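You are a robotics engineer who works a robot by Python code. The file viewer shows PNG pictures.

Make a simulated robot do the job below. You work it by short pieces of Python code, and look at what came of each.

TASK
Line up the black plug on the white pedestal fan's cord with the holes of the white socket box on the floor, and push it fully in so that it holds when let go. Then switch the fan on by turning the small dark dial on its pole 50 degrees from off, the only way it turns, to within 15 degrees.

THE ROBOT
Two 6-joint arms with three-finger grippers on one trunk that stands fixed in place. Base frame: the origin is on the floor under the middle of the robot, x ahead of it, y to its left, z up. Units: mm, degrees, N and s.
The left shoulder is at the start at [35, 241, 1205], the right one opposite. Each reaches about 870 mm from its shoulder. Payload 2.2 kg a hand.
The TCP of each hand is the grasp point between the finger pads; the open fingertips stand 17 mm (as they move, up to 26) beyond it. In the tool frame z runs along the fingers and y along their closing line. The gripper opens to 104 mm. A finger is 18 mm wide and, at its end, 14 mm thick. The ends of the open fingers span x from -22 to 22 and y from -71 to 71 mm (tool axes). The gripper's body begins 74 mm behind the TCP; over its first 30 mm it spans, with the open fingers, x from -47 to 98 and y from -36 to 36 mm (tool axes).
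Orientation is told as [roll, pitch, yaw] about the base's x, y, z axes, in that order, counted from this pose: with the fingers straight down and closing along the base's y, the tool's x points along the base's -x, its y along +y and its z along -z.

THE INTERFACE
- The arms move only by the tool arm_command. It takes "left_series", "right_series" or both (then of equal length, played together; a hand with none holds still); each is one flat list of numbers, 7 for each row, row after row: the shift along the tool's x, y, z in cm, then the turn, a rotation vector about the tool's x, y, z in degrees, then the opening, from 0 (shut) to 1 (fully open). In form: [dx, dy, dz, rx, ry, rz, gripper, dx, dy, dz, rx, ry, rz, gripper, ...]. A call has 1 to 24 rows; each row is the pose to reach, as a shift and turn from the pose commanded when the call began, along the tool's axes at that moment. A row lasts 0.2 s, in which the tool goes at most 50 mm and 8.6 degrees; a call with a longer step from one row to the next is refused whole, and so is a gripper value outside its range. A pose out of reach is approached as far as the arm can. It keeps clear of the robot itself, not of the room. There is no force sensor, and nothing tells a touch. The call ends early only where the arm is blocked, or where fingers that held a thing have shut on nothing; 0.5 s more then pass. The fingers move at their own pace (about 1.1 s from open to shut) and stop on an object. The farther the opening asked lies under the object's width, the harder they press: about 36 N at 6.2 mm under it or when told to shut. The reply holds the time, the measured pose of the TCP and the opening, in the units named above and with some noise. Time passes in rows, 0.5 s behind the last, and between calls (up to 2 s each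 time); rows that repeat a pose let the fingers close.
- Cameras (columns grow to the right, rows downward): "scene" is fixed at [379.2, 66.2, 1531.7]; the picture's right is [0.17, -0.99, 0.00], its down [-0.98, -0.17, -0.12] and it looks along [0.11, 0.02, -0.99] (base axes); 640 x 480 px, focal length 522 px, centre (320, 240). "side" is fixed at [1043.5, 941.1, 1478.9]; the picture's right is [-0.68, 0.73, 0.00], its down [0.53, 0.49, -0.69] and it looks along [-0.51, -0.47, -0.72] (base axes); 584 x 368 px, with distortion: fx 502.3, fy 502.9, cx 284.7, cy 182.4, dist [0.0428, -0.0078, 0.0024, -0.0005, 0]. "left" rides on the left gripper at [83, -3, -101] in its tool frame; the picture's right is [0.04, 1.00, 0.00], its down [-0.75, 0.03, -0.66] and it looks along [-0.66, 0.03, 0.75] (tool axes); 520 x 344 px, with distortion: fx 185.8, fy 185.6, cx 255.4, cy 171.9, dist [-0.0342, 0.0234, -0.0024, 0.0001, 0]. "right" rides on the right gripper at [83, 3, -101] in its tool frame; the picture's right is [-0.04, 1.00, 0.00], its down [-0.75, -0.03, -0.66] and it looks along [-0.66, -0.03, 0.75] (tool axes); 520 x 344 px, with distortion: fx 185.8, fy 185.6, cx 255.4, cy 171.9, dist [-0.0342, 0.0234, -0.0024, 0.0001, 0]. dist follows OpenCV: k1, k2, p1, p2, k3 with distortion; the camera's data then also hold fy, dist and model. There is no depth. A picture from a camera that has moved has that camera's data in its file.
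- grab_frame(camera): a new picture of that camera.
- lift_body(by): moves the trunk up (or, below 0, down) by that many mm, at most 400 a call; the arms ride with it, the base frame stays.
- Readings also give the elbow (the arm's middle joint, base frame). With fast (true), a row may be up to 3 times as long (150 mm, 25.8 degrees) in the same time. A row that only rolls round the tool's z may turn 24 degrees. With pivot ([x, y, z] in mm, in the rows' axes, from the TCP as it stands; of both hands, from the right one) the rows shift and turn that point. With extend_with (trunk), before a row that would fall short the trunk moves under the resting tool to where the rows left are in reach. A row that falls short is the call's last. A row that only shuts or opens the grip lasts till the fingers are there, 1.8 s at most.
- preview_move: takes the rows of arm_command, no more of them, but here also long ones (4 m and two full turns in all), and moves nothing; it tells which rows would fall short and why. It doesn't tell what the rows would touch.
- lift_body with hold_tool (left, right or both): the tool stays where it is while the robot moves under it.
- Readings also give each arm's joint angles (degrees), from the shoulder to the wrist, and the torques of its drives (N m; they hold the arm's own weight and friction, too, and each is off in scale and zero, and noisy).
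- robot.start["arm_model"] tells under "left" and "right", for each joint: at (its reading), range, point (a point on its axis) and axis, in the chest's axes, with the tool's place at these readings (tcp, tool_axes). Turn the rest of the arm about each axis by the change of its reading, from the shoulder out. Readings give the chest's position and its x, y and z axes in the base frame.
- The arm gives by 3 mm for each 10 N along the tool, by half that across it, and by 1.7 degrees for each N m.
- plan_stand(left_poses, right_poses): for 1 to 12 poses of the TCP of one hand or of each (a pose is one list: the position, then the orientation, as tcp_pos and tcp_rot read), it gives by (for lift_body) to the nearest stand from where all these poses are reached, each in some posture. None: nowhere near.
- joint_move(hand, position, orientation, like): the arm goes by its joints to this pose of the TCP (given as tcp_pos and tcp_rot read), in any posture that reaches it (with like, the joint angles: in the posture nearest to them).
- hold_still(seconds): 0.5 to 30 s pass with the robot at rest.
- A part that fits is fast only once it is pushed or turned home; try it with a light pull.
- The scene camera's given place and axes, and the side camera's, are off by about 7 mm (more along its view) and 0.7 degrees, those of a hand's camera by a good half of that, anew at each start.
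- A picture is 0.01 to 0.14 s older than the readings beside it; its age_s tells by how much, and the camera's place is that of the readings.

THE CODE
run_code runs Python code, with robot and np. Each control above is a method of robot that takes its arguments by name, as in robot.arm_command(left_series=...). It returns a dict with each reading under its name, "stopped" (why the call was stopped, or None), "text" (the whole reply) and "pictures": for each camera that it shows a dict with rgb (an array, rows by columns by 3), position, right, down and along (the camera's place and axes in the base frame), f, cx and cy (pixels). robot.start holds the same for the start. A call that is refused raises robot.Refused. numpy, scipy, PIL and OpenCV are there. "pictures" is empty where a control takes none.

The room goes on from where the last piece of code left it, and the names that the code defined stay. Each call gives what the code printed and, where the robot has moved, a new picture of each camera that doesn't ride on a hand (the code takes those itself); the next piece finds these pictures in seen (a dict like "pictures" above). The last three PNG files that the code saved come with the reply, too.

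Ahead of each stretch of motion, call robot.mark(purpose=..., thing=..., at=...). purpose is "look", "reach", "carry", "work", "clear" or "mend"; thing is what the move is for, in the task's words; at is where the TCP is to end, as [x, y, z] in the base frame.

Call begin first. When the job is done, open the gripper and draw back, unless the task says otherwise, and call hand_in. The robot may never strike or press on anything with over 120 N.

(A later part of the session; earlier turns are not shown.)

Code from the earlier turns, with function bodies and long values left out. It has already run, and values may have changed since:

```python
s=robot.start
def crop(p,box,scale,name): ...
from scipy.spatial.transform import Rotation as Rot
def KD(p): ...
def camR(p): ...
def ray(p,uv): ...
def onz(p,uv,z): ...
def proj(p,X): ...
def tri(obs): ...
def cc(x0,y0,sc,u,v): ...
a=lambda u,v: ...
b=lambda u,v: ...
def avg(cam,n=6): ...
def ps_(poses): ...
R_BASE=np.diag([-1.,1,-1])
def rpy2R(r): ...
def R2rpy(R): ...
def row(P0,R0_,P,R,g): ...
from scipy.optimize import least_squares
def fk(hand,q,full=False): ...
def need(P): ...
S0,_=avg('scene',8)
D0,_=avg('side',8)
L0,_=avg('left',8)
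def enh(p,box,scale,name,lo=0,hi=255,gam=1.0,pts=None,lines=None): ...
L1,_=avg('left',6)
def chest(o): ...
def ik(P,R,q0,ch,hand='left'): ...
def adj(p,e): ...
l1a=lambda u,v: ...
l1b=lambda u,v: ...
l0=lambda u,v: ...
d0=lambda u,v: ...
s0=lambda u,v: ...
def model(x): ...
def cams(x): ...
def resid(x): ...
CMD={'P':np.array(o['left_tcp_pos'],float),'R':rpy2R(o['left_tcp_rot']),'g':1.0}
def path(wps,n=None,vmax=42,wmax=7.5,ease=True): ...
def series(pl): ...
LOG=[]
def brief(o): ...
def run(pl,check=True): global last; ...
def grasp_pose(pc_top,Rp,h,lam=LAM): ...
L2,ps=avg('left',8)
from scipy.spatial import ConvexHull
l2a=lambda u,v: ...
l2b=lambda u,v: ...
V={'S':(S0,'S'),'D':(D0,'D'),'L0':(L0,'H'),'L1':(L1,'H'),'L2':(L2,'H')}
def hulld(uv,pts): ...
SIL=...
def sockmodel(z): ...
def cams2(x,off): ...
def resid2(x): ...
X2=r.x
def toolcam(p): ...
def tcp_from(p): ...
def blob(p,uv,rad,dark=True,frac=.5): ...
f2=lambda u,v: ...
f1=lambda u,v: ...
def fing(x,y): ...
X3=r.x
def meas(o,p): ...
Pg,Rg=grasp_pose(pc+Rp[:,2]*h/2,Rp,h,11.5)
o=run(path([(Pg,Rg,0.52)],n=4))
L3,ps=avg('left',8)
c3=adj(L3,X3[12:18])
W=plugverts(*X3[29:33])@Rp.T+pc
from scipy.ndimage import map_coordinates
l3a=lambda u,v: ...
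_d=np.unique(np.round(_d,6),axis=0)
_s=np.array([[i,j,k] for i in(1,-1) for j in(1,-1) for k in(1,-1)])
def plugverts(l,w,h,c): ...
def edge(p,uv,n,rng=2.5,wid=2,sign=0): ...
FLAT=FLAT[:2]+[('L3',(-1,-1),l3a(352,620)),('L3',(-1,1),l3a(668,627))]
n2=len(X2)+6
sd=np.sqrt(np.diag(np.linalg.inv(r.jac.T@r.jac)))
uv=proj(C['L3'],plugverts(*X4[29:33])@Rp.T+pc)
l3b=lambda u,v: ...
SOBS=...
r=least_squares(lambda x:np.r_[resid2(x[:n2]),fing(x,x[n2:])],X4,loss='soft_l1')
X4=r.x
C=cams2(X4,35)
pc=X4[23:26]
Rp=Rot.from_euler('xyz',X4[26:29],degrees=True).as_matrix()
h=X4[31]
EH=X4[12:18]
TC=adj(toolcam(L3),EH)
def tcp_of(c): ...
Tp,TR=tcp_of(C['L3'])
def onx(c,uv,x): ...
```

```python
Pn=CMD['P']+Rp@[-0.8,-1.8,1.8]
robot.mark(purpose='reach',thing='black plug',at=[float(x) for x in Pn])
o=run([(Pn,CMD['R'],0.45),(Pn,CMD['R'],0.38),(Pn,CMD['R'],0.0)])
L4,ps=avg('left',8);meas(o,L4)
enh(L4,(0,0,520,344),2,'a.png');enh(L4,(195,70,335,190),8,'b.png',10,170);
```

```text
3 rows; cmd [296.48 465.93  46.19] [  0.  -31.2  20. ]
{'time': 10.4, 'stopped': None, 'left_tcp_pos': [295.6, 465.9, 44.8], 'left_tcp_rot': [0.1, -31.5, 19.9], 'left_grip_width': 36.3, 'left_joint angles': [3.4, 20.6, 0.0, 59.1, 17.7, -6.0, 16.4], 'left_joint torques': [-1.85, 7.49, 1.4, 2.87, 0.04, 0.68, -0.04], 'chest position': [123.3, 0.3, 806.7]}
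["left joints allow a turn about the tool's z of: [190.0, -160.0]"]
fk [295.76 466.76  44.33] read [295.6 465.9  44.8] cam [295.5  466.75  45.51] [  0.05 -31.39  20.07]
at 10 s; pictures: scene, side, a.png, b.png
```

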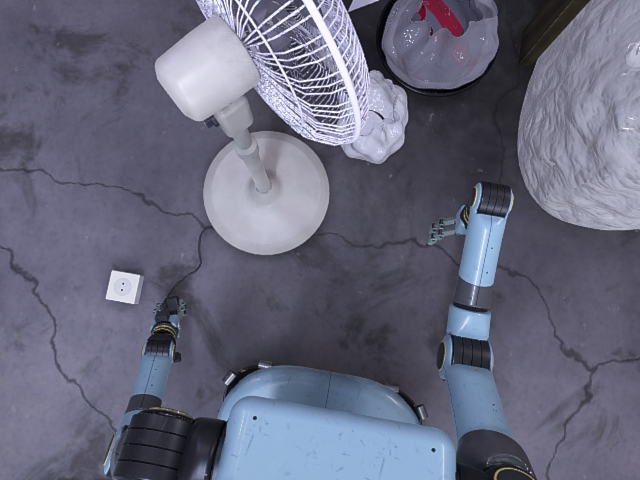

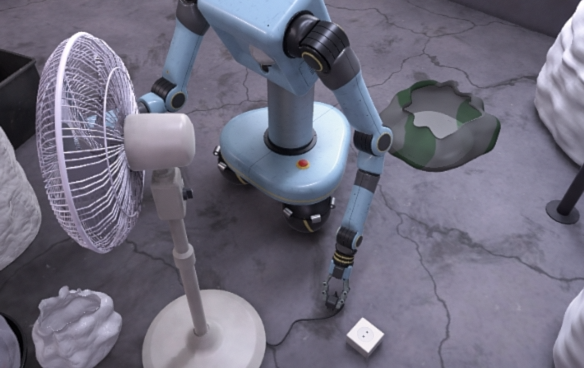

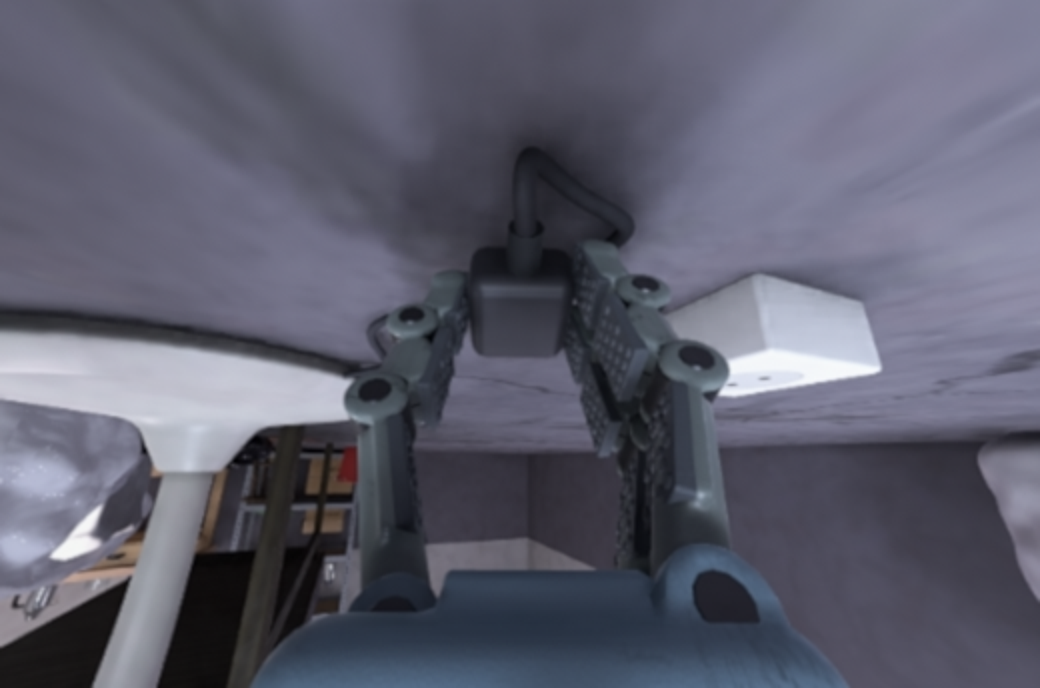

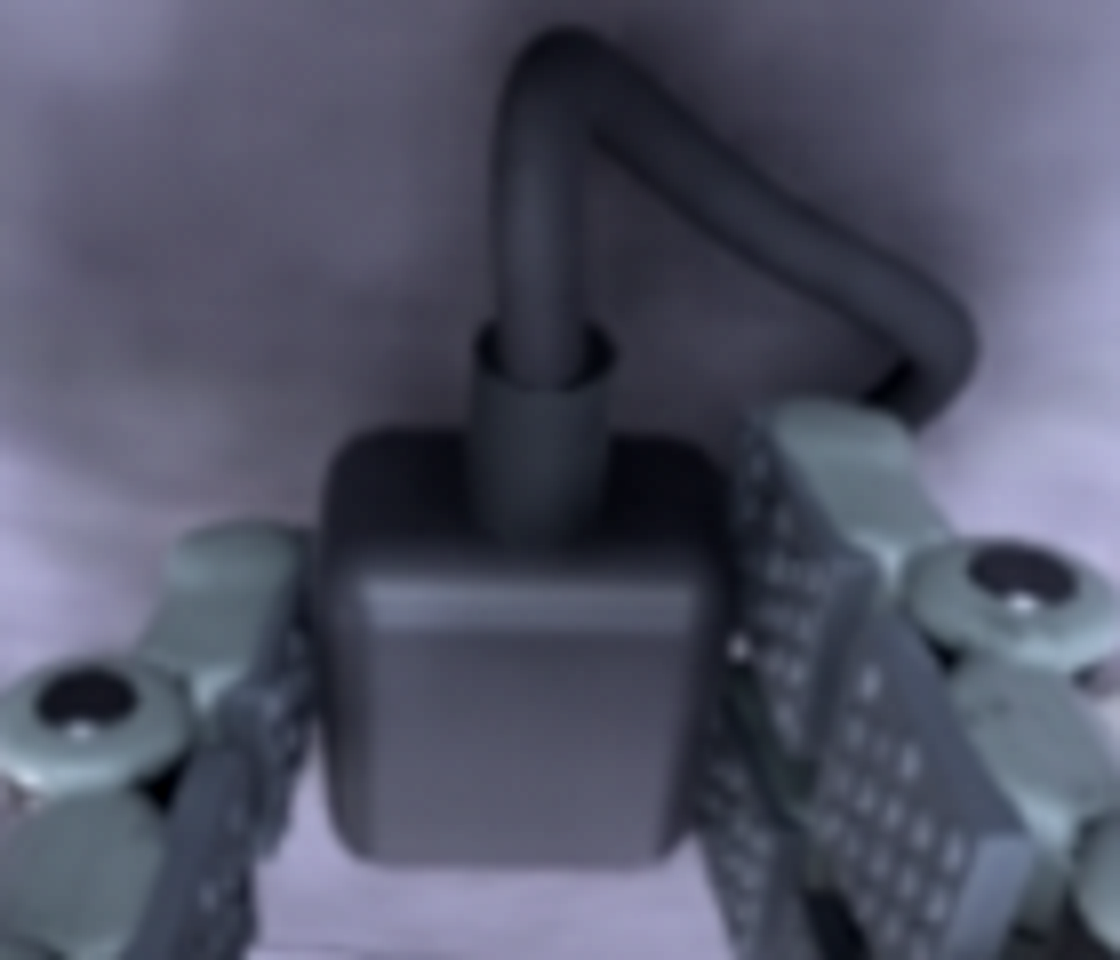

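```python
Tp=np.array([295.6,466.5,44.9]);TR=rpy2R([0.05,-31.4,20.05])
pT=TR.T@(pc-Tp);RT=TR.T@Rp;pT[1]=0;print(pT,Rot.from_matrix(R_BASE@RT).as_euler('xyz',degrees=True))
Rh=rpy2R([0,-10,90.2]);sock=X4[18:21]
Ph=sock+[0,0,22+19+h/2]-Rh@pT;print(Ph)
robot.mark(purpose='carry',thing='black plug',at=[float(x) for x in Ph])
pl=path([(CMD['P']+[0,6,35],rpy2R([0,-25,24]),0),(np.array([312,535,112]),rpy2R([0,-15,58]),0),(Ph,Rh,0)],vmax=25,wmax=7)
o=run(pl)
L5,ps=avg('left',8);meas(o,L5);D5,_=avg('side',10);S5,_=avg('scene',10)
enh(L5,(0,0,520,344),2,'a.png');enh(L5,(195,70,335,190),8,'b.png',0,255,.7);enh(D5,(325,280,405,360),12,'c.png',0,255,.8);
```

```text
[-0.66  0.   20.27] [-0.14  9.79 -0.42]
[328.57 613.88 110.94]
13 rows; cmd [328.57 613.88 110.94] [ -0.  -10.   90.2]
{'time': 13.5, 'stopped': None, 'left_tcp_pos': [328.1, 613.5, 108.7], 'left_tcp_rot': [0.1, -9.8, 90.0], 'left_grip_width': 36.7, 'left_joint angles': [18.0, 37.4, 0.0, 54.2, 36.7, -49.2, 71.1], 'left_joint torques': [4.27, 15.54, 1.52, 2.5, -0.48, 0.04, 0.02], 'chest position': [123.4, 0.4, 806.7]}
["left joints allow a turn about the tool's z of: [240.0, -100.0]"]
fk [328.15 613.87 108.2 ] read [328.1 613.5 108.7] cam [326.24 612.94 107.08] [ 0.04 -9.84 90.12]
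at 13 s; pictures: scene, side, a.png, b.png, c.png
```

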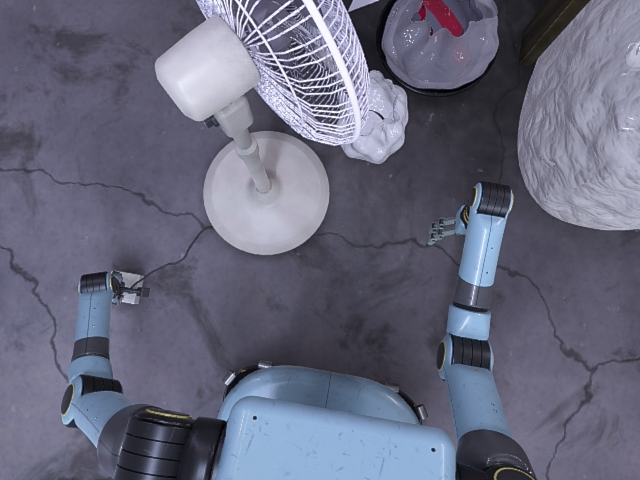

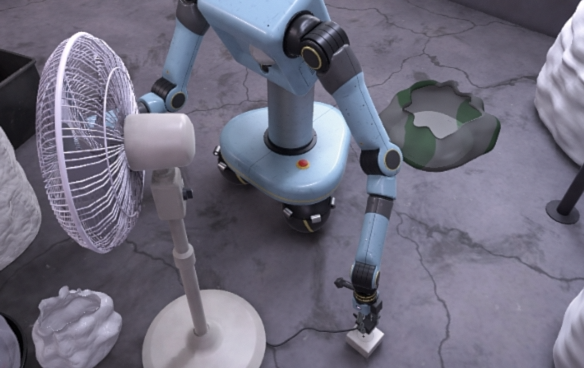

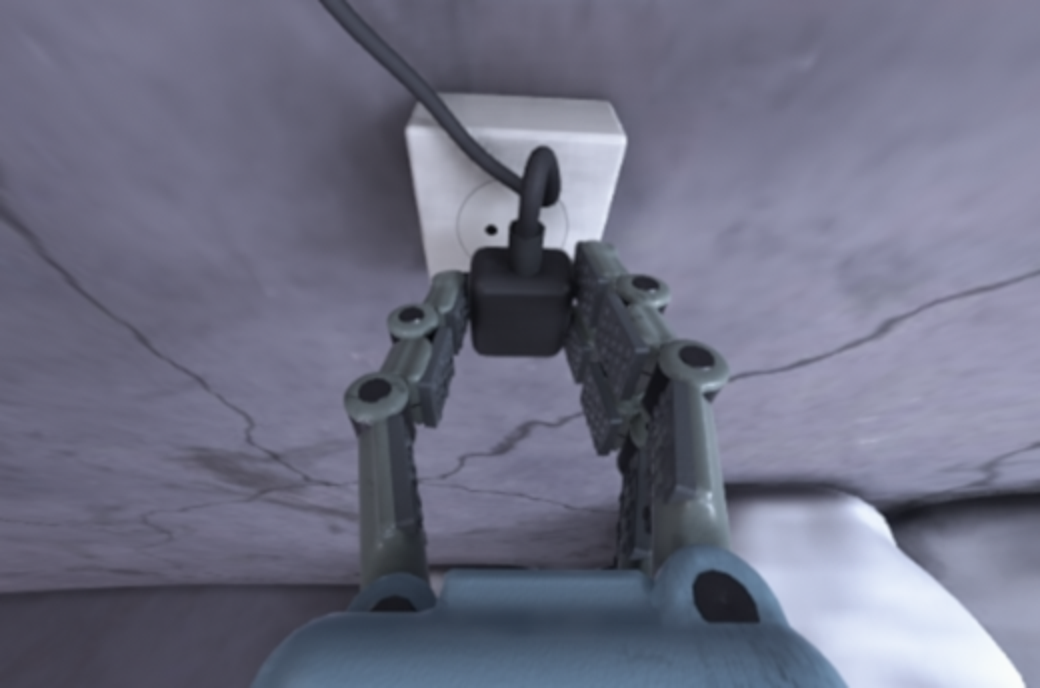

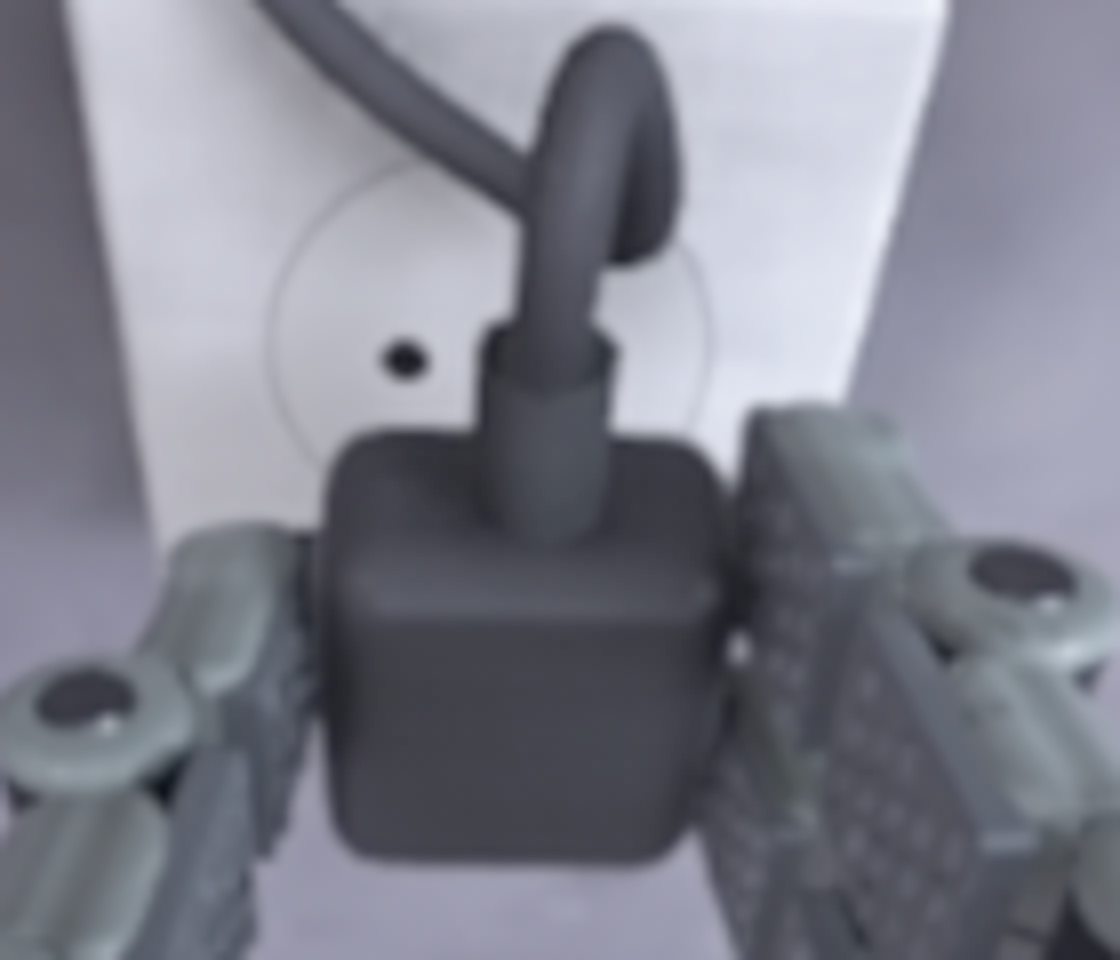

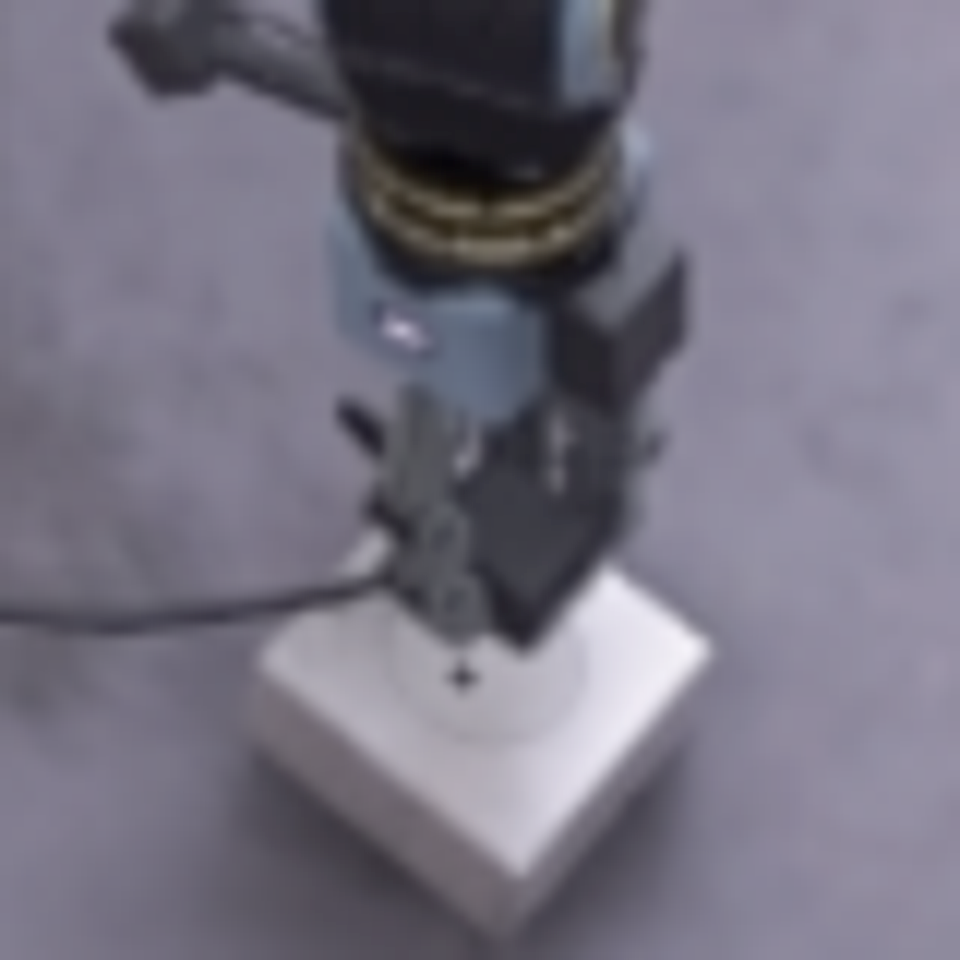

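```python
enh(L5,(190,35,330,150),8,'a.png',60,255,1)
enh(S5,(95,250,175,320),12,'b.png',0,255,.8)
C=cams2(X4,35);c5=adj(L5,EH);d5=adj(D5,X4[6:12]);dd=lambda u,v:cc(325,280,12,u,v)
print(tri([(c5,l3a(610,55)),(d5,dd(350,412))]))
print(tri([(c5,l3a(630,235)),(d5,dd(385,510))]))
M=sockmodel(X4[18:23])
print({k:proj(c5,M[k])[0] for k in M}, blob(L5,l3a(405,360),6))
```

```text
(array([322.69, 564.33,  84.97]), [0.7, 0.7])
(array([322.71, 584.35,  65.67]), [5.2, 5.2])
{'hF': array([245.62, 113.89]), 'hN': array([266.52, 114.56]), 'cFL': array([216.23, 146.  ]), 'bFL': array([220.43, 124.31]), 'cFR': array([202.19,  63.22]), 'bFR': array([210.2 ,  45.45]), 'cNL': array([292.48, 148.05]), 'bNL': array([288.54, 126.37]), 'cNR': array([313.45,  67.62]), 'bNR': array([304.83,  49.45])} [245.18 114.6 ]
at 13 s; pictures: a.png, b.png
```

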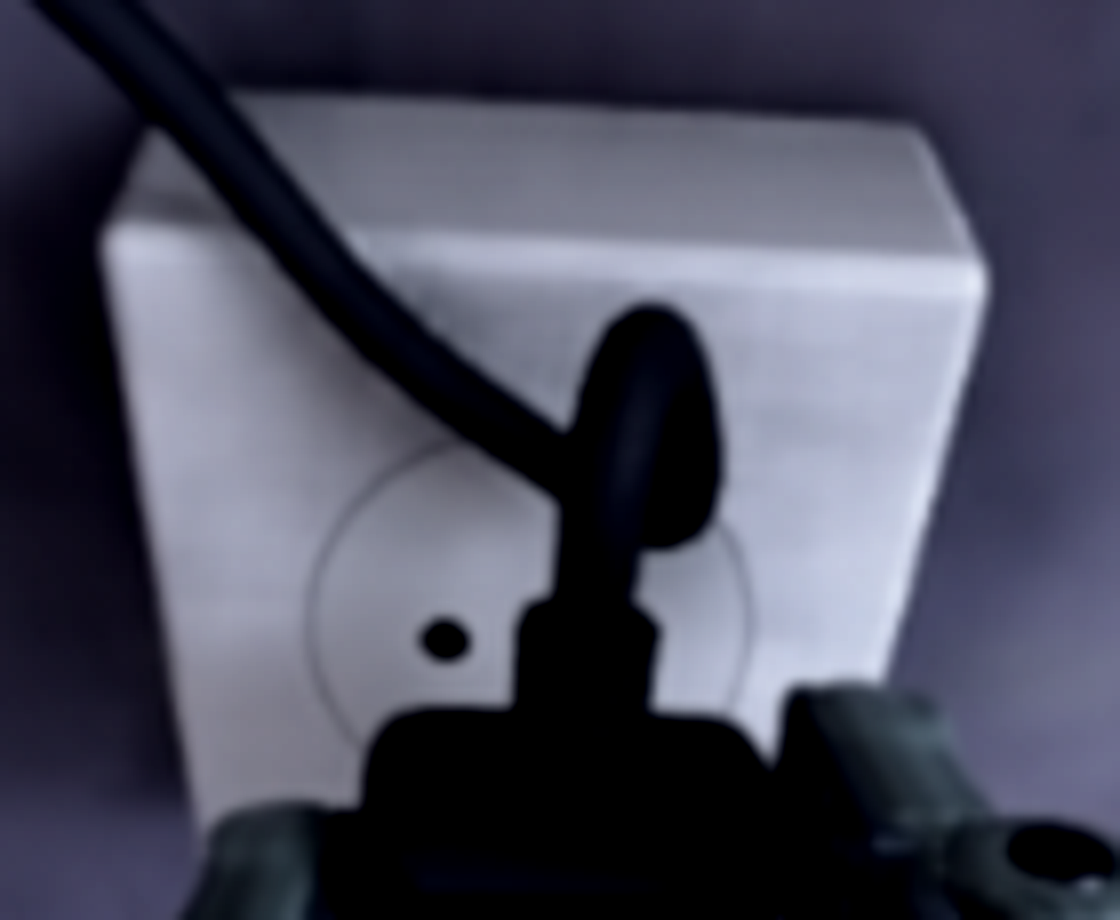

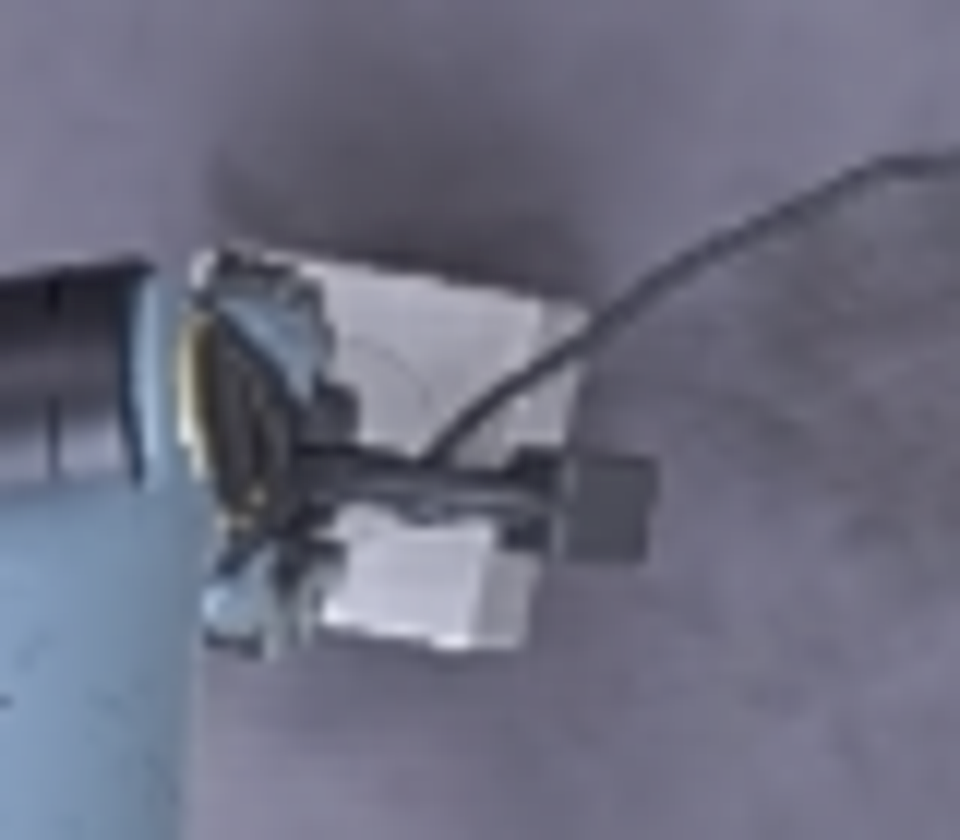

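```python
s5=adj(S5,X4[:6]);ss=lambda u,v:cc(95,250,12,u,v);l5=lambda u,v:cc(190,35,8,u,v)
def dense(pl,n=30):
    pl=np.array(pl);return np.concatenate([np.linspace(pl[i],pl[i+1],n) for i in range(len(pl)-1)])
cs=dense([ss(*q) for q in[(410,510),(432,460),(465,418),(520,380),(600,330),(660,280),(740,235),(880,165)]])
cd=dense([dd(*q) for q in[(420,560),(385,582),(330,598),(230,615),(120,622),(0,615)]])
for q in[(665,520),(545,462),(450,398),(350,310),(250,185),(150,65)]:
    for cam_,cv_ in((s5,cs),(d5,cd)):
        best=min((tri([(c5,l5(*q)),(cam_,u)]) for u in cv_),key=lambda t:t[1][0]);print(q,best)
```

```text
(665, 520) (array([319.34, 583.65,  73.15]), [0.0, 0.0])
(665, 520) (array([320.2 , 594.85,  48.84]), [4.3, 4.3])
(545, 462) (array([328.89, 586.5 ,  59.1 ]), [0.0, 0.0])
(545, 462) (array([328.48, 592.22,  48.22]), [0.0, 0.0])
(450, 398) (array([337.46, 584.96,  51.18]), [0.1, 0.1])
(450, 398) (array([337.69, 587.66,  45.56]), [0.1, 0.1])
(350, 310) (array([346.14, 577.42,  51.66]), [0.1, 0.1])
(350, 310) (array([346.93, 580.98,  43.27]), [0.1, 0.1])
(250, 185) (array([355.38, 571.12,  41.85]), [0.1, 0.1])
(250, 185) (array([355.87, 571.96,  39.42]), [0.2, 0.2])
(150, 65) (array([363.04, 562.98,  40.56]), [0.1, 0.1])
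(150, 65) (array([363.98, 564.01,  36.3 ]), [0.1, 0.1])
at 13 s; pictures: none, as the robot has not moved
```

```python
V2={'S':(S0,'S'),'D':(D0,'D'),'D5':(D5,'D'),'L0':(L0,'H'),'L1':(L1,'H'),'L2':(L2,'H'),'L3':(L3,'H'),'L4':(L4,'H'),'L5':(L5,'H')}
HK=[k for k,(p,t) in V2.items() if t=='H']
# better mean TCP for each hand view
def recentre(p,o):
    c,A=chest(o);a1=c+A@fk('left',o['left_joint angles'])[0];a2=np.array(o['left_tcp_pos']);a3,R3=tcp_from(p)
    q=dict(p);q['position']=p['position']+(a1*1.5+a2+a3)/3.5-a3;return q
for k,oo in(('L0',s),('L2',LOG[0][1]),('L3',LOG[1][1]),('L4',LOG[2][1]),('L5',LOG[3][1])): V2[k]=(recentre(V2[k][0],oo),'H')
def unpack(x):
    return dict(S=x[0:6],D=x[6:12],H=x[12:18],sock=x[18:23],pc=x[23:26],pr=x[26:29],dim=x[29:33],sr=x[33],ring=x[34],hz=x[35],pc5=x[36:39],pr5=x[39:42],bias=x[42],per=x[43:].reshape(-1,6))
def cams3(u):
    return {k:adj(p,u[t]+(u['per'][HK.index(k)] if t=='H' else 0)) for k,(p,t) in V2.items()}
E=lambda r:Rot.from_euler('xyz',r,degrees=True).as_matrix()
def sockverts(u):
    sx,sy,sz,sa,sw=u['sock'];return plugverts(2*sw,2*sw,sz,u['sr'])@E([0,0,sa]).T+[sx,sy,sz/2]
def plugW(u,k):
    return plugverts(*u['dim'])@E(u['pr5']).T+u['pc5'] if k in('L5','D5') else plugverts(*u['dim'])@E(u['pr']).T+u['pc']
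def holes(u):
    sx,sy,sz,sa,sw=u['sock'];return np.array([sx,sy,sz+u['hz']])+np.array([[9.5,0,0],[-9.5,0,0]])@E([0,0,sa]).T
def autosil(p,uv,sign,step,ok,rng=2.):
    H=ConvexHull(uv);out=[]
    for (i,j),eq in zip(H.simplices,H.equations):
        Ln=np.linalg.norm(uv[i]-uv[j])
        if Ln<2.5: continue
        n=max(1,int(Ln/step))
        for t in (np.arange(n)+.5)/n:
            q=uv[i]*(1-t)+uv[j]*t
            if ok(q,eq[:2]): out.append(edge(p,q,eq[:2],rng=rng,wid=min(1.5,Ln/4),sign=sign))
    return out
Tp5,TR5=tcp_from(V2['L5'][0])
x=np.r_[X4[:23],X4[23:33],2,25,0.3,Tp5+TR5@pT,Rot.from_matrix(TR5@RT).as_euler('xyz',degrees=True),0,np.zeros(36)];x[20]-=.7;x[22]+=.3
def gray(p,q): return map_coordinates(p['rgb'].astype(float).mean(2),[[q[1]],[q[0]]],order=1)[0]
sok={'S':lambda q,n:not(q[0]<112 and q[1]>296),'D':lambda q,n:n[1]<0,'D5':lambda q,n:(n[1]<0 and(q[0]>378 or q[0]<352)),'L1':lambda q,n:q[0]<342 or q[1]<123,
 'L2':lambda q,n:(q[1]<118 or q[0]>364),'L3':lambda q,n:(q[1]<160 and q[0]>353) or q[0]>378,'L4':lambda q,n:(q[1]<160 and q[0]>343) or q[0]>368,
 'L5':lambda q,n:q[1]<115 and not(205<q[0]<223 and q[1]<56)}
pok={'S':lambda q,n:(n[1]<-.5 and q[0]>171) or n[0]>.5,'D':lambda q,n:n[0]<-.6,'D5':lambda q,n:q[1]>329 and q[0]>366,'L1':lambda q,n:n[0]<-.6 or (n[1]>.6 and q[0]<285),
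 'L2':lambda q,n:not(257<q[0]<274 and q[1]<75) and not(q[0]>280 and 72<q[1]<87) and not (q[0]<250 and 96<q[1]<108),
 'L3':lambda q,n:not(248<q[0]<271 and q[1]<130) and not(q[0]>280 and 128<q[1]<141) and not (q[0]<250 and 149<q[1]<162),
 'L4':lambda q,n:False,
 'L5':lambda q,n:(q[1]<133 and not 252<q[0]<274 and q[0]<285) or (q[1]>166 and q[0]<279)}
def extract(x):
    u=unpack(x);C=cams3(u)
    A={k:autosil(V2[k][0],proj(C[k],sockverts(u)),-1,6,f) for k,f in sok.items()}
    B={k:autosil(V2[k][0],proj(C[k],plugW(u,k)),1,4 if k[0]=='L' else 2,f) for k,f in pok.items()}
    return A,{k:v for k,v in B.items() if v}
HO=[(v,0 if n=='hF' else 1,blob(V2[v][0],uv,3 if v in('S','D','L0','L1') else 5)) for v,n,uv in SOBS if n[0]=='h']+[('L5',0,blob(L5,l3a(405,360),6)),('L4',1,blob(L4,f1(765,378),5)),('L4',0,blob(L4,f1(733,384),3))]
def ringpts(p,c,u,ok):
    g=p['rgb'].astype(float).mean(2);out=[];ct=holes(u).mean(0)
    for th in np.radians(np.arange(0,360,10)):
        d=np.array([np.cos(th),np.sin(th),0]);rr=np.arange(-2,2.01,.05)+u['ring'];q=proj(c,ct+rr[:,None]*d)
        if ok(q[40]):
            pr=map_coordinates(g,[q[:,1],q[:,0]],order=3);pr=pr-np.linspace(pr[0],pr[-1],len(pr));w=np.clip(pr.min()*.5-pr,0,None);out.append(w@q/w.sum())
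    return out
u=unpack(x);RG=ringpts(L5,cams3(u)['L5'],u,lambda q:(q[0]<242 and q[1]<124) or(q[0]>282 and 103<q[1]<120))
FL=FLAT
def resid3(x):
    u=unpack(x);C=cams3(u);r=[];SV=sockverts(u);hh=holes(u)
    for k,pts in EA.items():
        if pts: r+=list((hulld(proj(C[k],SV),pts)-u['bias'])/.3)
    for k,pts in EB.items(): r+=list((hulld(proj(C[k],plugW(u,k)),pts)+u['bias'])/.3)
    for v,i,uv in HO: r+=list((proj(C[v],hh[i])[0]-uv)/.15)
    ct=hh.mean(0)
    for q in RG: r.append((np.linalg.norm(onz(C['L5'],q,ct[2])-ct)-u['ring'])/.25)
    l,w,h,c=u['dim']
    for v,(i,j),uv in FL: r+=list((proj(C[v],u['pc']+E(u['pr'])@[i*(l/2-c),j*(w/2-c),h/2])[0]-uv)/1.)
    # the plug kept its place in the hand from L4 to L5
    R4,R5=camR(C['L4']),camR(C['L5'])
    r+=list((R4.T@(u['pc']-C['L4']['position'])-R5.T@(u['pc5']-C['L5']['position']))/.8)
    r+=list(Rot.from_matrix((R4.T@E(u['pr'])).T@(R5.T@E(u['pr5']))).as_rotvec(degrees=True)/1.)
    return np.r_[r,u['S']/[5,5,8,.5,.5,.5],u['D']/[5,5,8,.5,.5,.5],(u['H']-[-3.45,0,3,0,0,0.2])/[.4,2,3.,.3,.3,.3],(u['per']/[.6,.6,.6,.08,.08,.08]).ravel(),(u['hz']-.3)/.5,u['bias']/.2,(u['sr']-2)/1]
for it in range(2):
    EA,EB=extract(x);r=least_squares(resid3,x,loss='soft_l1',max_nfev=15);x=r.x
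X5=x;u=unpack(x);sd=unpack(np.sqrt(np.diag(np.linalg.inv(r.jac.T@r.jac))))
print(r.cost,len(r.fun))
for k in u: print(k,u[k],'+-',sd[k] if k!='per' else '')
C=cams3(u)
def hl(uv): return [(uv[i],uv[j]) for i,j in ConvexHull(uv).simplices]
def pins(pc,Rp,h,pl=19,px=0): return np.array([pc+Rp@[px,j*9.5,-h/2-pl] for j in(-1,1)])
print('pins on floor',pins(u['pc'],E(u['pr']),u['dim'][2]));print('pins now',pins(u['pc5'],E(u['pr5']),u['dim'][2]),holes(u))
enh(D0,(315,283,355,323),20,'a.png',10,150,pts=proj(C['D'],pins(u['pc'],E(u['pr']),u['dim'][2],17)),lines=hl(proj(C['D'],plugW(u,'D'))))
enh(L5,(190,35,330,190),6,'b.png',0,255,.7,pts=EA['L5']+EB['L5']+RG,lines=hl(proj(C['L5'],plugW(u,'L5')))+hl(proj(C['L5'],sockverts(u))))
enh(D5,(342,312,390,360),20,'c.png',0,255,.7,pts=list(proj(C['D5'],pins(u['pc5'],E(u['pr5']),u['dim'][2],17)))+EB['D5'],lines=hl(proj(C['D5'],plugW(u,'L5')))+hl(proj(C['D5'],sockverts(u))));
```

```text
code21:52: RuntimeWarning: invalid value encountered in divide
  pr=map_coordinates(g,[q[:,1],q[:,0]],order=3);pr=pr-np.linspace(pr[0],pr[-1],len(pr));w=np.clip(pr.min()*.5-pr,0,None);out.append(w@q/w.sum())
Traceback (most recent call last):
  File "code21", line 72, in <module>
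    EA,EB=extract(x);r=least_squares(resid3,x,loss='soft_l1',max_nfev=15);x=r.x
                       ~~~~~~~~~~~~~^^^^^^^^^^^^^^^^^^^^^^^^^^^^^^^^^^^^^
ValueError: Residuals are not finite in the initial point.
at 13 s; pictures: none, as the robot has not moved
```

```python
RG=[q for q in RG if np.isfinite(q).all()]
for it in range(2):
    EA,EB=extract(x)
    EA={k:[q for q in v if np.isfinite(q).all()] for k,v in EA.items()};EB={k:[q for q in v if np.isfinite(q).all()] for k,v in EB.items()}
    r=least_squares(resid3,x,loss='soft_l1',max_nfev=25);x=r.x
X5=x;u=unpack(x);sd=unpack(np.sqrt(np.diag(np.linalg.inv(r.jac.T@r.jac))))
print(r.cost,len(r.fun))
for k in u: print(k,u[k],'+-',sd[k] if k!='per' else '')
C=cams3(u)
def hl(uv): return [(uv[i],uv[j]) for i,j in ConvexHull(uv).simplices]
def pins(pc,Rp,h,pl=19,px=0): return np.array([pc+Rp@[px,j*9.5,-h/2-pl] for j in(-1,1)])
print('pins on floor',pins(u['pc'],E(u['pr']),u['dim'][2]));print('pins now',pins(u['pc5'],E(u['pr5']),u['dim'][2]),holes(u))
enh(D0,(315,283,355,323),20,'a.png',10,150,pts=proj(C['D'],pins(u['pc'],E(u['pr']),u['dim'][2],17)),lines=hl(proj(C['D'],plugW(u,'D'))))
enh(L5,(190,35,330,190),6,'b.png',0,255,.7,pts=EA['L5']+EB['L5']+RG,lines=hl(proj(C['L5'],plugW(u,'L5')))+hl(proj(C['L5'],sockverts(u))))
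enh(D5,(342,312,390,360),20,'c.png',0,255,.7,pts=list(proj(C['D5'],pins(u['pc5'],E(u['pr5']),u['dim'][2],17)))+EB['D5'],lines=hl(proj(C['D5'],plugW(u,'L5')))+hl(proj(C['D5'],sockverts(u))));
```

```text
47.002971277909296 355
S [ 3.34 -0.1  -9.03  0.17  0.31 -0.09] +- [5.87 4.66 7.4  0.19 0.24 0.28]
D [ 0.82  0.1  -2.71 -0.03  0.27  0.24] +- [4.82 4.7  6.39 0.18 0.19 0.41]
H [-3.57 -2.96 10.84 -0.24  0.29  0.57] +- [0.38 0.76 1.01 0.1  0.19 0.18]
sock [329.55 619.84  38.76  -0.38  41.64] +- [0.63 0.89 0.42 0.27 0.26]
pc [307.32 470.25  27.56] +- [0.79 0.79 0.58]
pr [  0.43 -22.16  19.3 ] +- [0.52 0.93 0.41]
dim [39.84 35.28 22.77  5.46] +- [0.55 0.27 0.52 0.27]
sr 1.4861354706926564 +- 0.6716420544163368
ring 24.710968473652102 +- 0.13471780920183424
hz 0.3700337922972994 +- 0.19543090308920552
pc5 [327.43 618.62  87.83] +- [0.62 0.96 0.73]
pr5 [-0.33 -0.2  89.53] +- [0.83 1.18 0.64]
bias 0.029831781714821322 +- 0.08173960026988397
per [[-0.27 -0.19 -0.06  0.07 -0.07 -0.07]
 [ 0.72  0.    0.08 -0.01  0.08  0.05]
 [-0.04 -0.51 -0.51  0.02 -0.    0.03]
 [-0.12  0.06  0.13 -0.02  0.05 -0.02]
 [-0.38 -0.04  0.4  -0.02 -0.02  0.01]
 [ 0.    0.54  0.03 -0.05 -0.01  0.01]] +- 
pins on floor [[321.23 465.3   -0.64]
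 [314.9  483.22  -0.51]]
pins now [[337.1  618.64  57.5 ]
 [318.1  618.8   57.39]] [[339.05 619.78  39.13]
 [320.05 619.9   39.13]]
at 13 s; pictures: a.png, b.png, c.png
```

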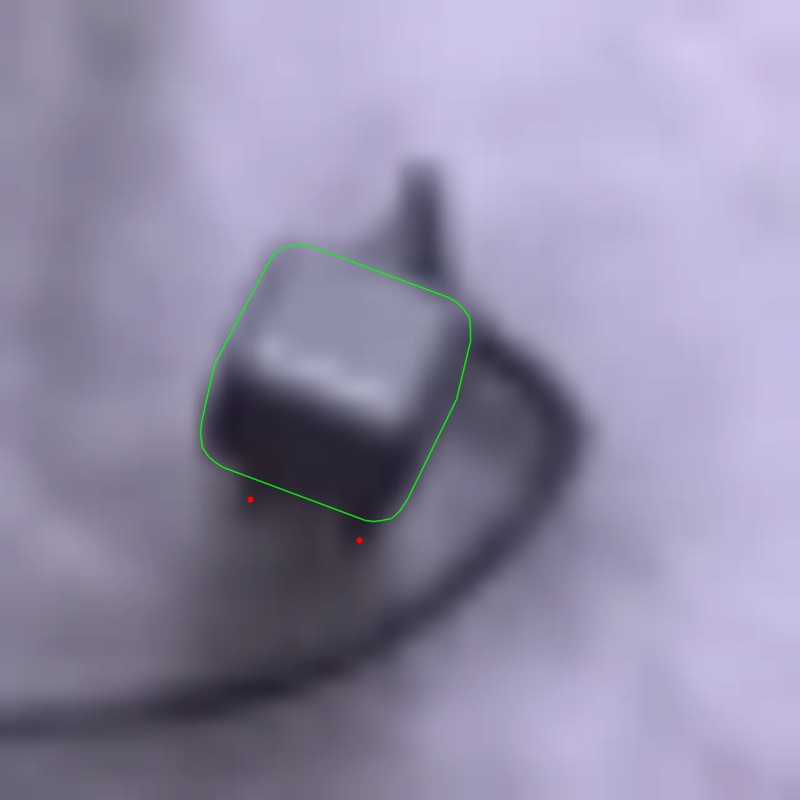

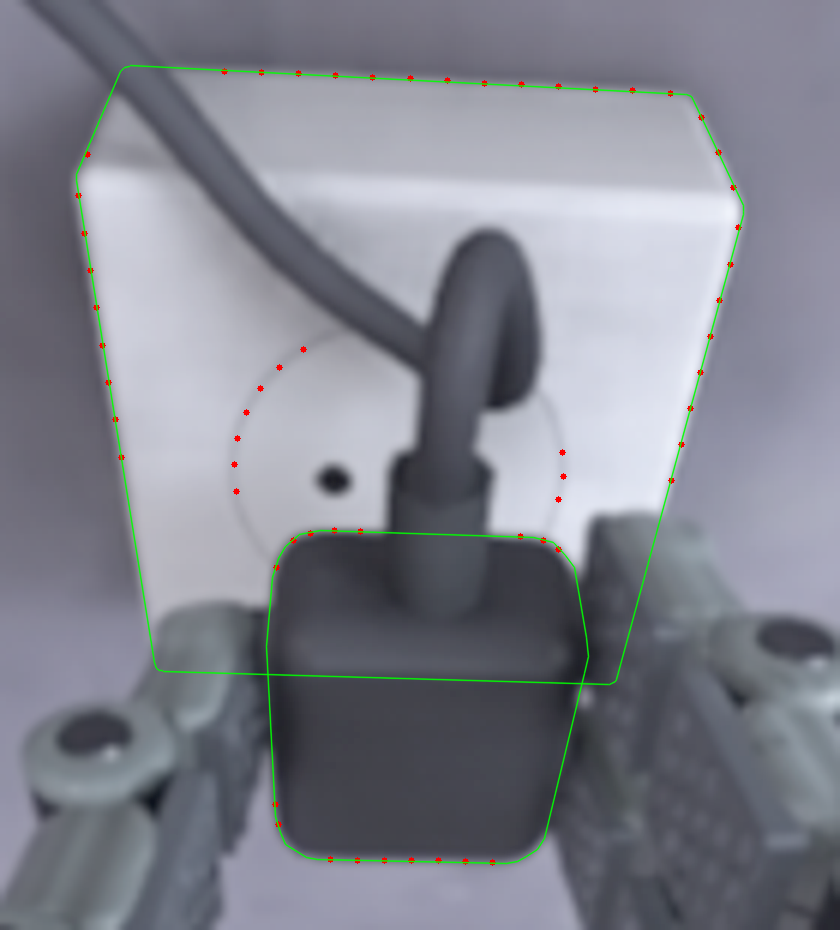

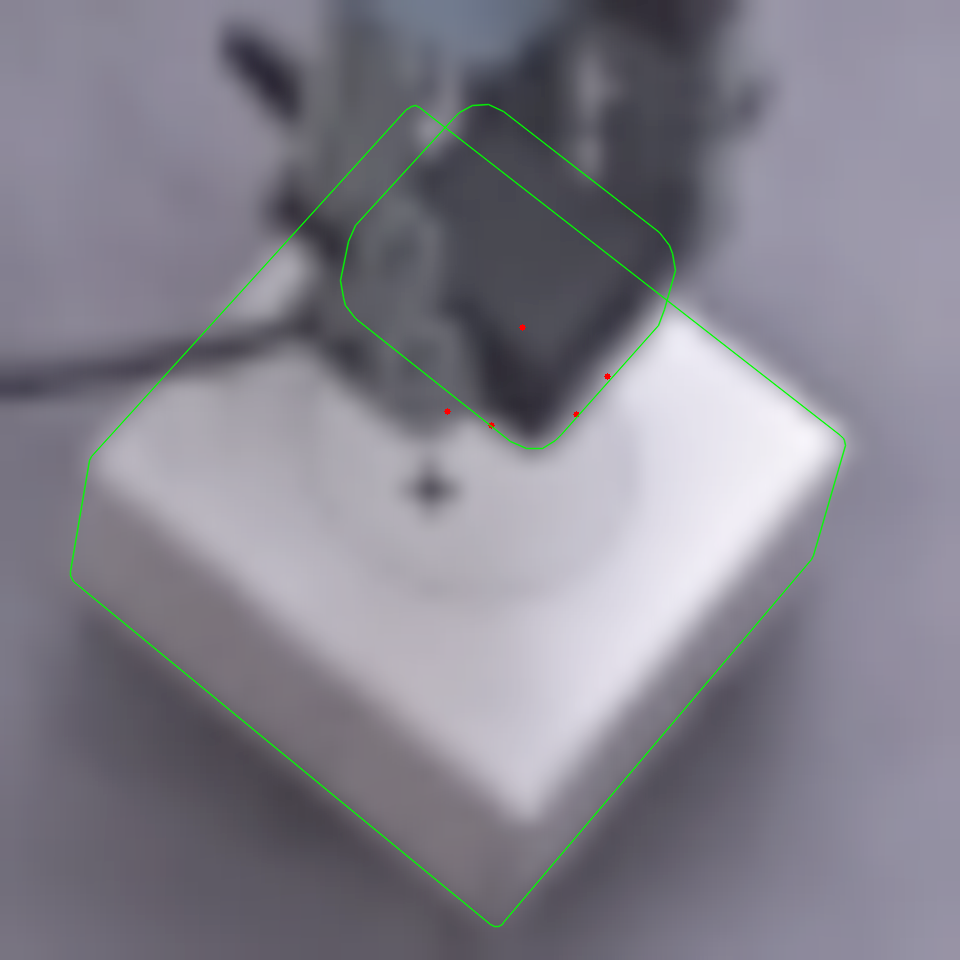

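```python
EH=u['H'];TC=adj(toolcam(L3),EH)
R5=camR(C['L5']);plug_c=R5.T@(u['pc5']-C['L5']['position']);plug_R=R5.T@E(u['pr5'])
Pal=CMD['P']+[1.9,1.1,-14.5]
robot.mark(purpose='carry',thing='black plug',at=[float(v) for v in Pal])
o=run(path([(CMD['P']+[1,-20,-4],CMD['R'],0),(CMD['P']+[1.9,-25,-14.5],CMD['R'],0)],n=4))
L6,ps=avg('left',8);meas(o,L6);D6,_=avg('side',10)
enh(L6,(170,15,350,190),6,'b.png',0,255,.7);enh(D6,(315,280,395,360),12,'c.png',0,255,.8);
```

```text
4 rows; cmd [330.47 588.88  96.44] [ -0.  -10.   90.2]
{'time': 14.5, 'stopped': None, 'left_tcp_pos': [330.3, 588.8, 96.8], 'left_tcp_rot': [0.1, -9.9, 89.9], 'left_grip_width': 36.7, 'left_joint angles': [18.1, 34.6, 0.0, 55.4, 32.5, -49.3, 73.7], 'left_joint torques': [3.87, 14.4, 1.33, 3.38, -0.28, 0.02, 0.05], 'chest position': [123.5, 0.5, 806.7]}
["left joints allow a turn about the tool's z of: [240.0, -90.0]"]
fk [331.38 589.67  96.29] read [330.3 588.8  96.8] cam [330.57 588.35  96.03] [  0.01 -10.05  89.94]
at 15 s; pictures: scene, side, b.png, c.png
```

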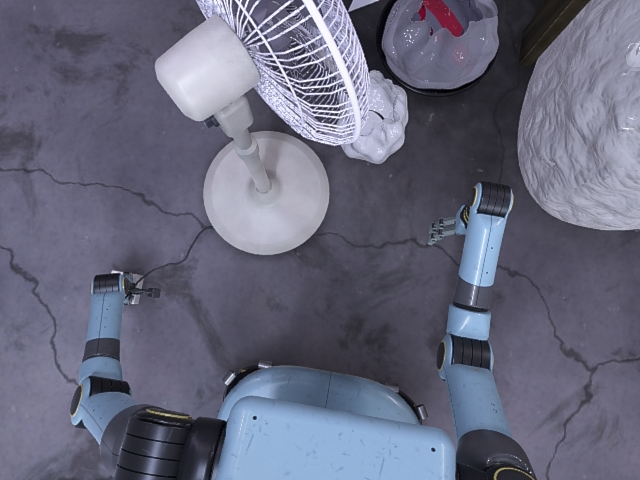

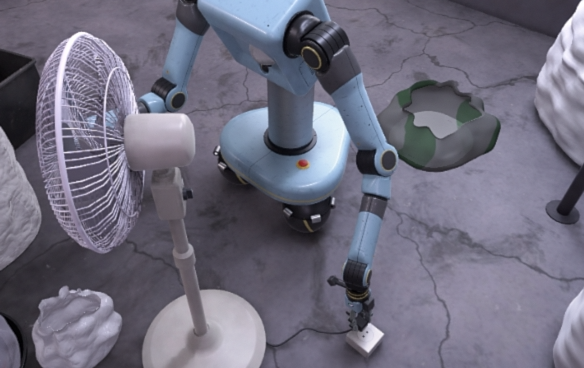

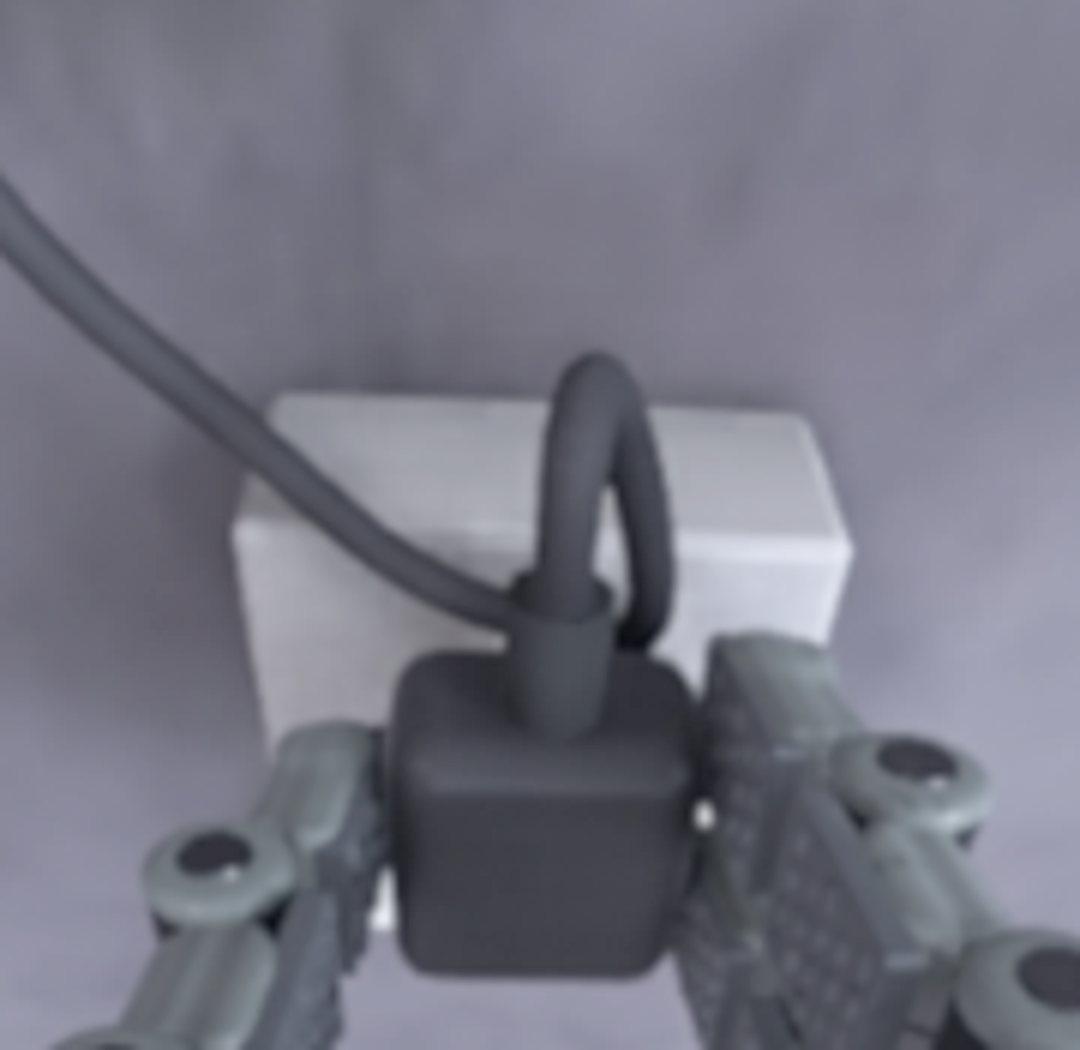

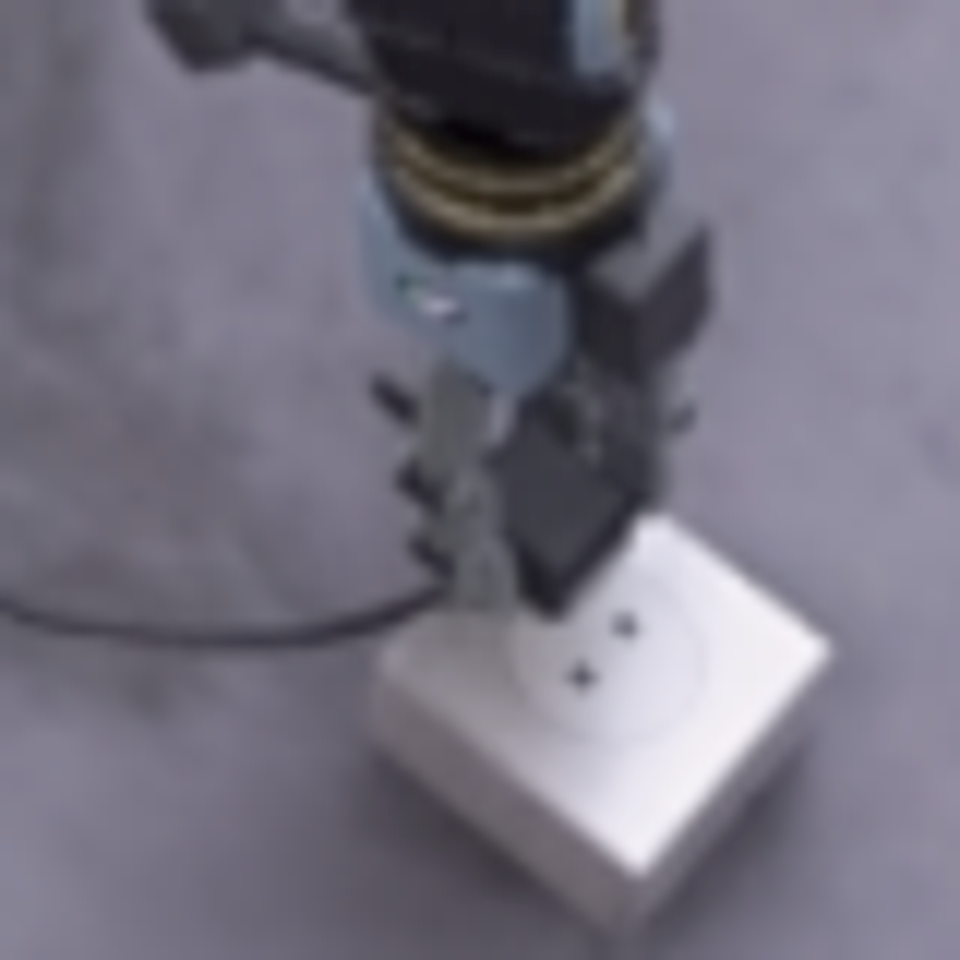

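```python
robot.mark(purpose='carry',thing='black plug',at=[float(v) for v in Pal])
o=run(path([(CMD['P']+[0,-24,0],CMD['R'],0)],n=3))
L7,ps=avg('left',8);meas(o,L7);D7,_=avg('side',10)
enh(L7,(170,15,350,190),6,'b.png',0,255,.7);enh(D7,(305,280,385,360),12,'c.png',0,255,.8);
```

```text
3 rows; cmd [330.47 564.88  96.44] [ -0.  -10.   90.2]
{'time': 15.5, 'stopped': None, 'left_tcp_pos': [330.0, 564.5, 96.8], 'left_tcp_rot': [0.1, -10.0, 90.0], 'left_grip_width': 36.7, 'left_joint angles': [15.7, 33.0, 0.0, 60.8, 29.0, -51.2, 78.3], 'left_joint torques': [3.47, 13.42, 1.56, 2.97, -0.17, 0.09, -0.01], 'chest position': [123.4, 0.4, 806.7]}
["left joints allow a turn about the tool's z of: [250.0, -90.0]"]
fk [330.86 563.83  96.  ] read [330.  564.5  96.8] cam [328.49 563.64  97.31] [ 0.06 -9.98 90.06]
at 16 s; pictures: scene, side, b.png, c.png
```

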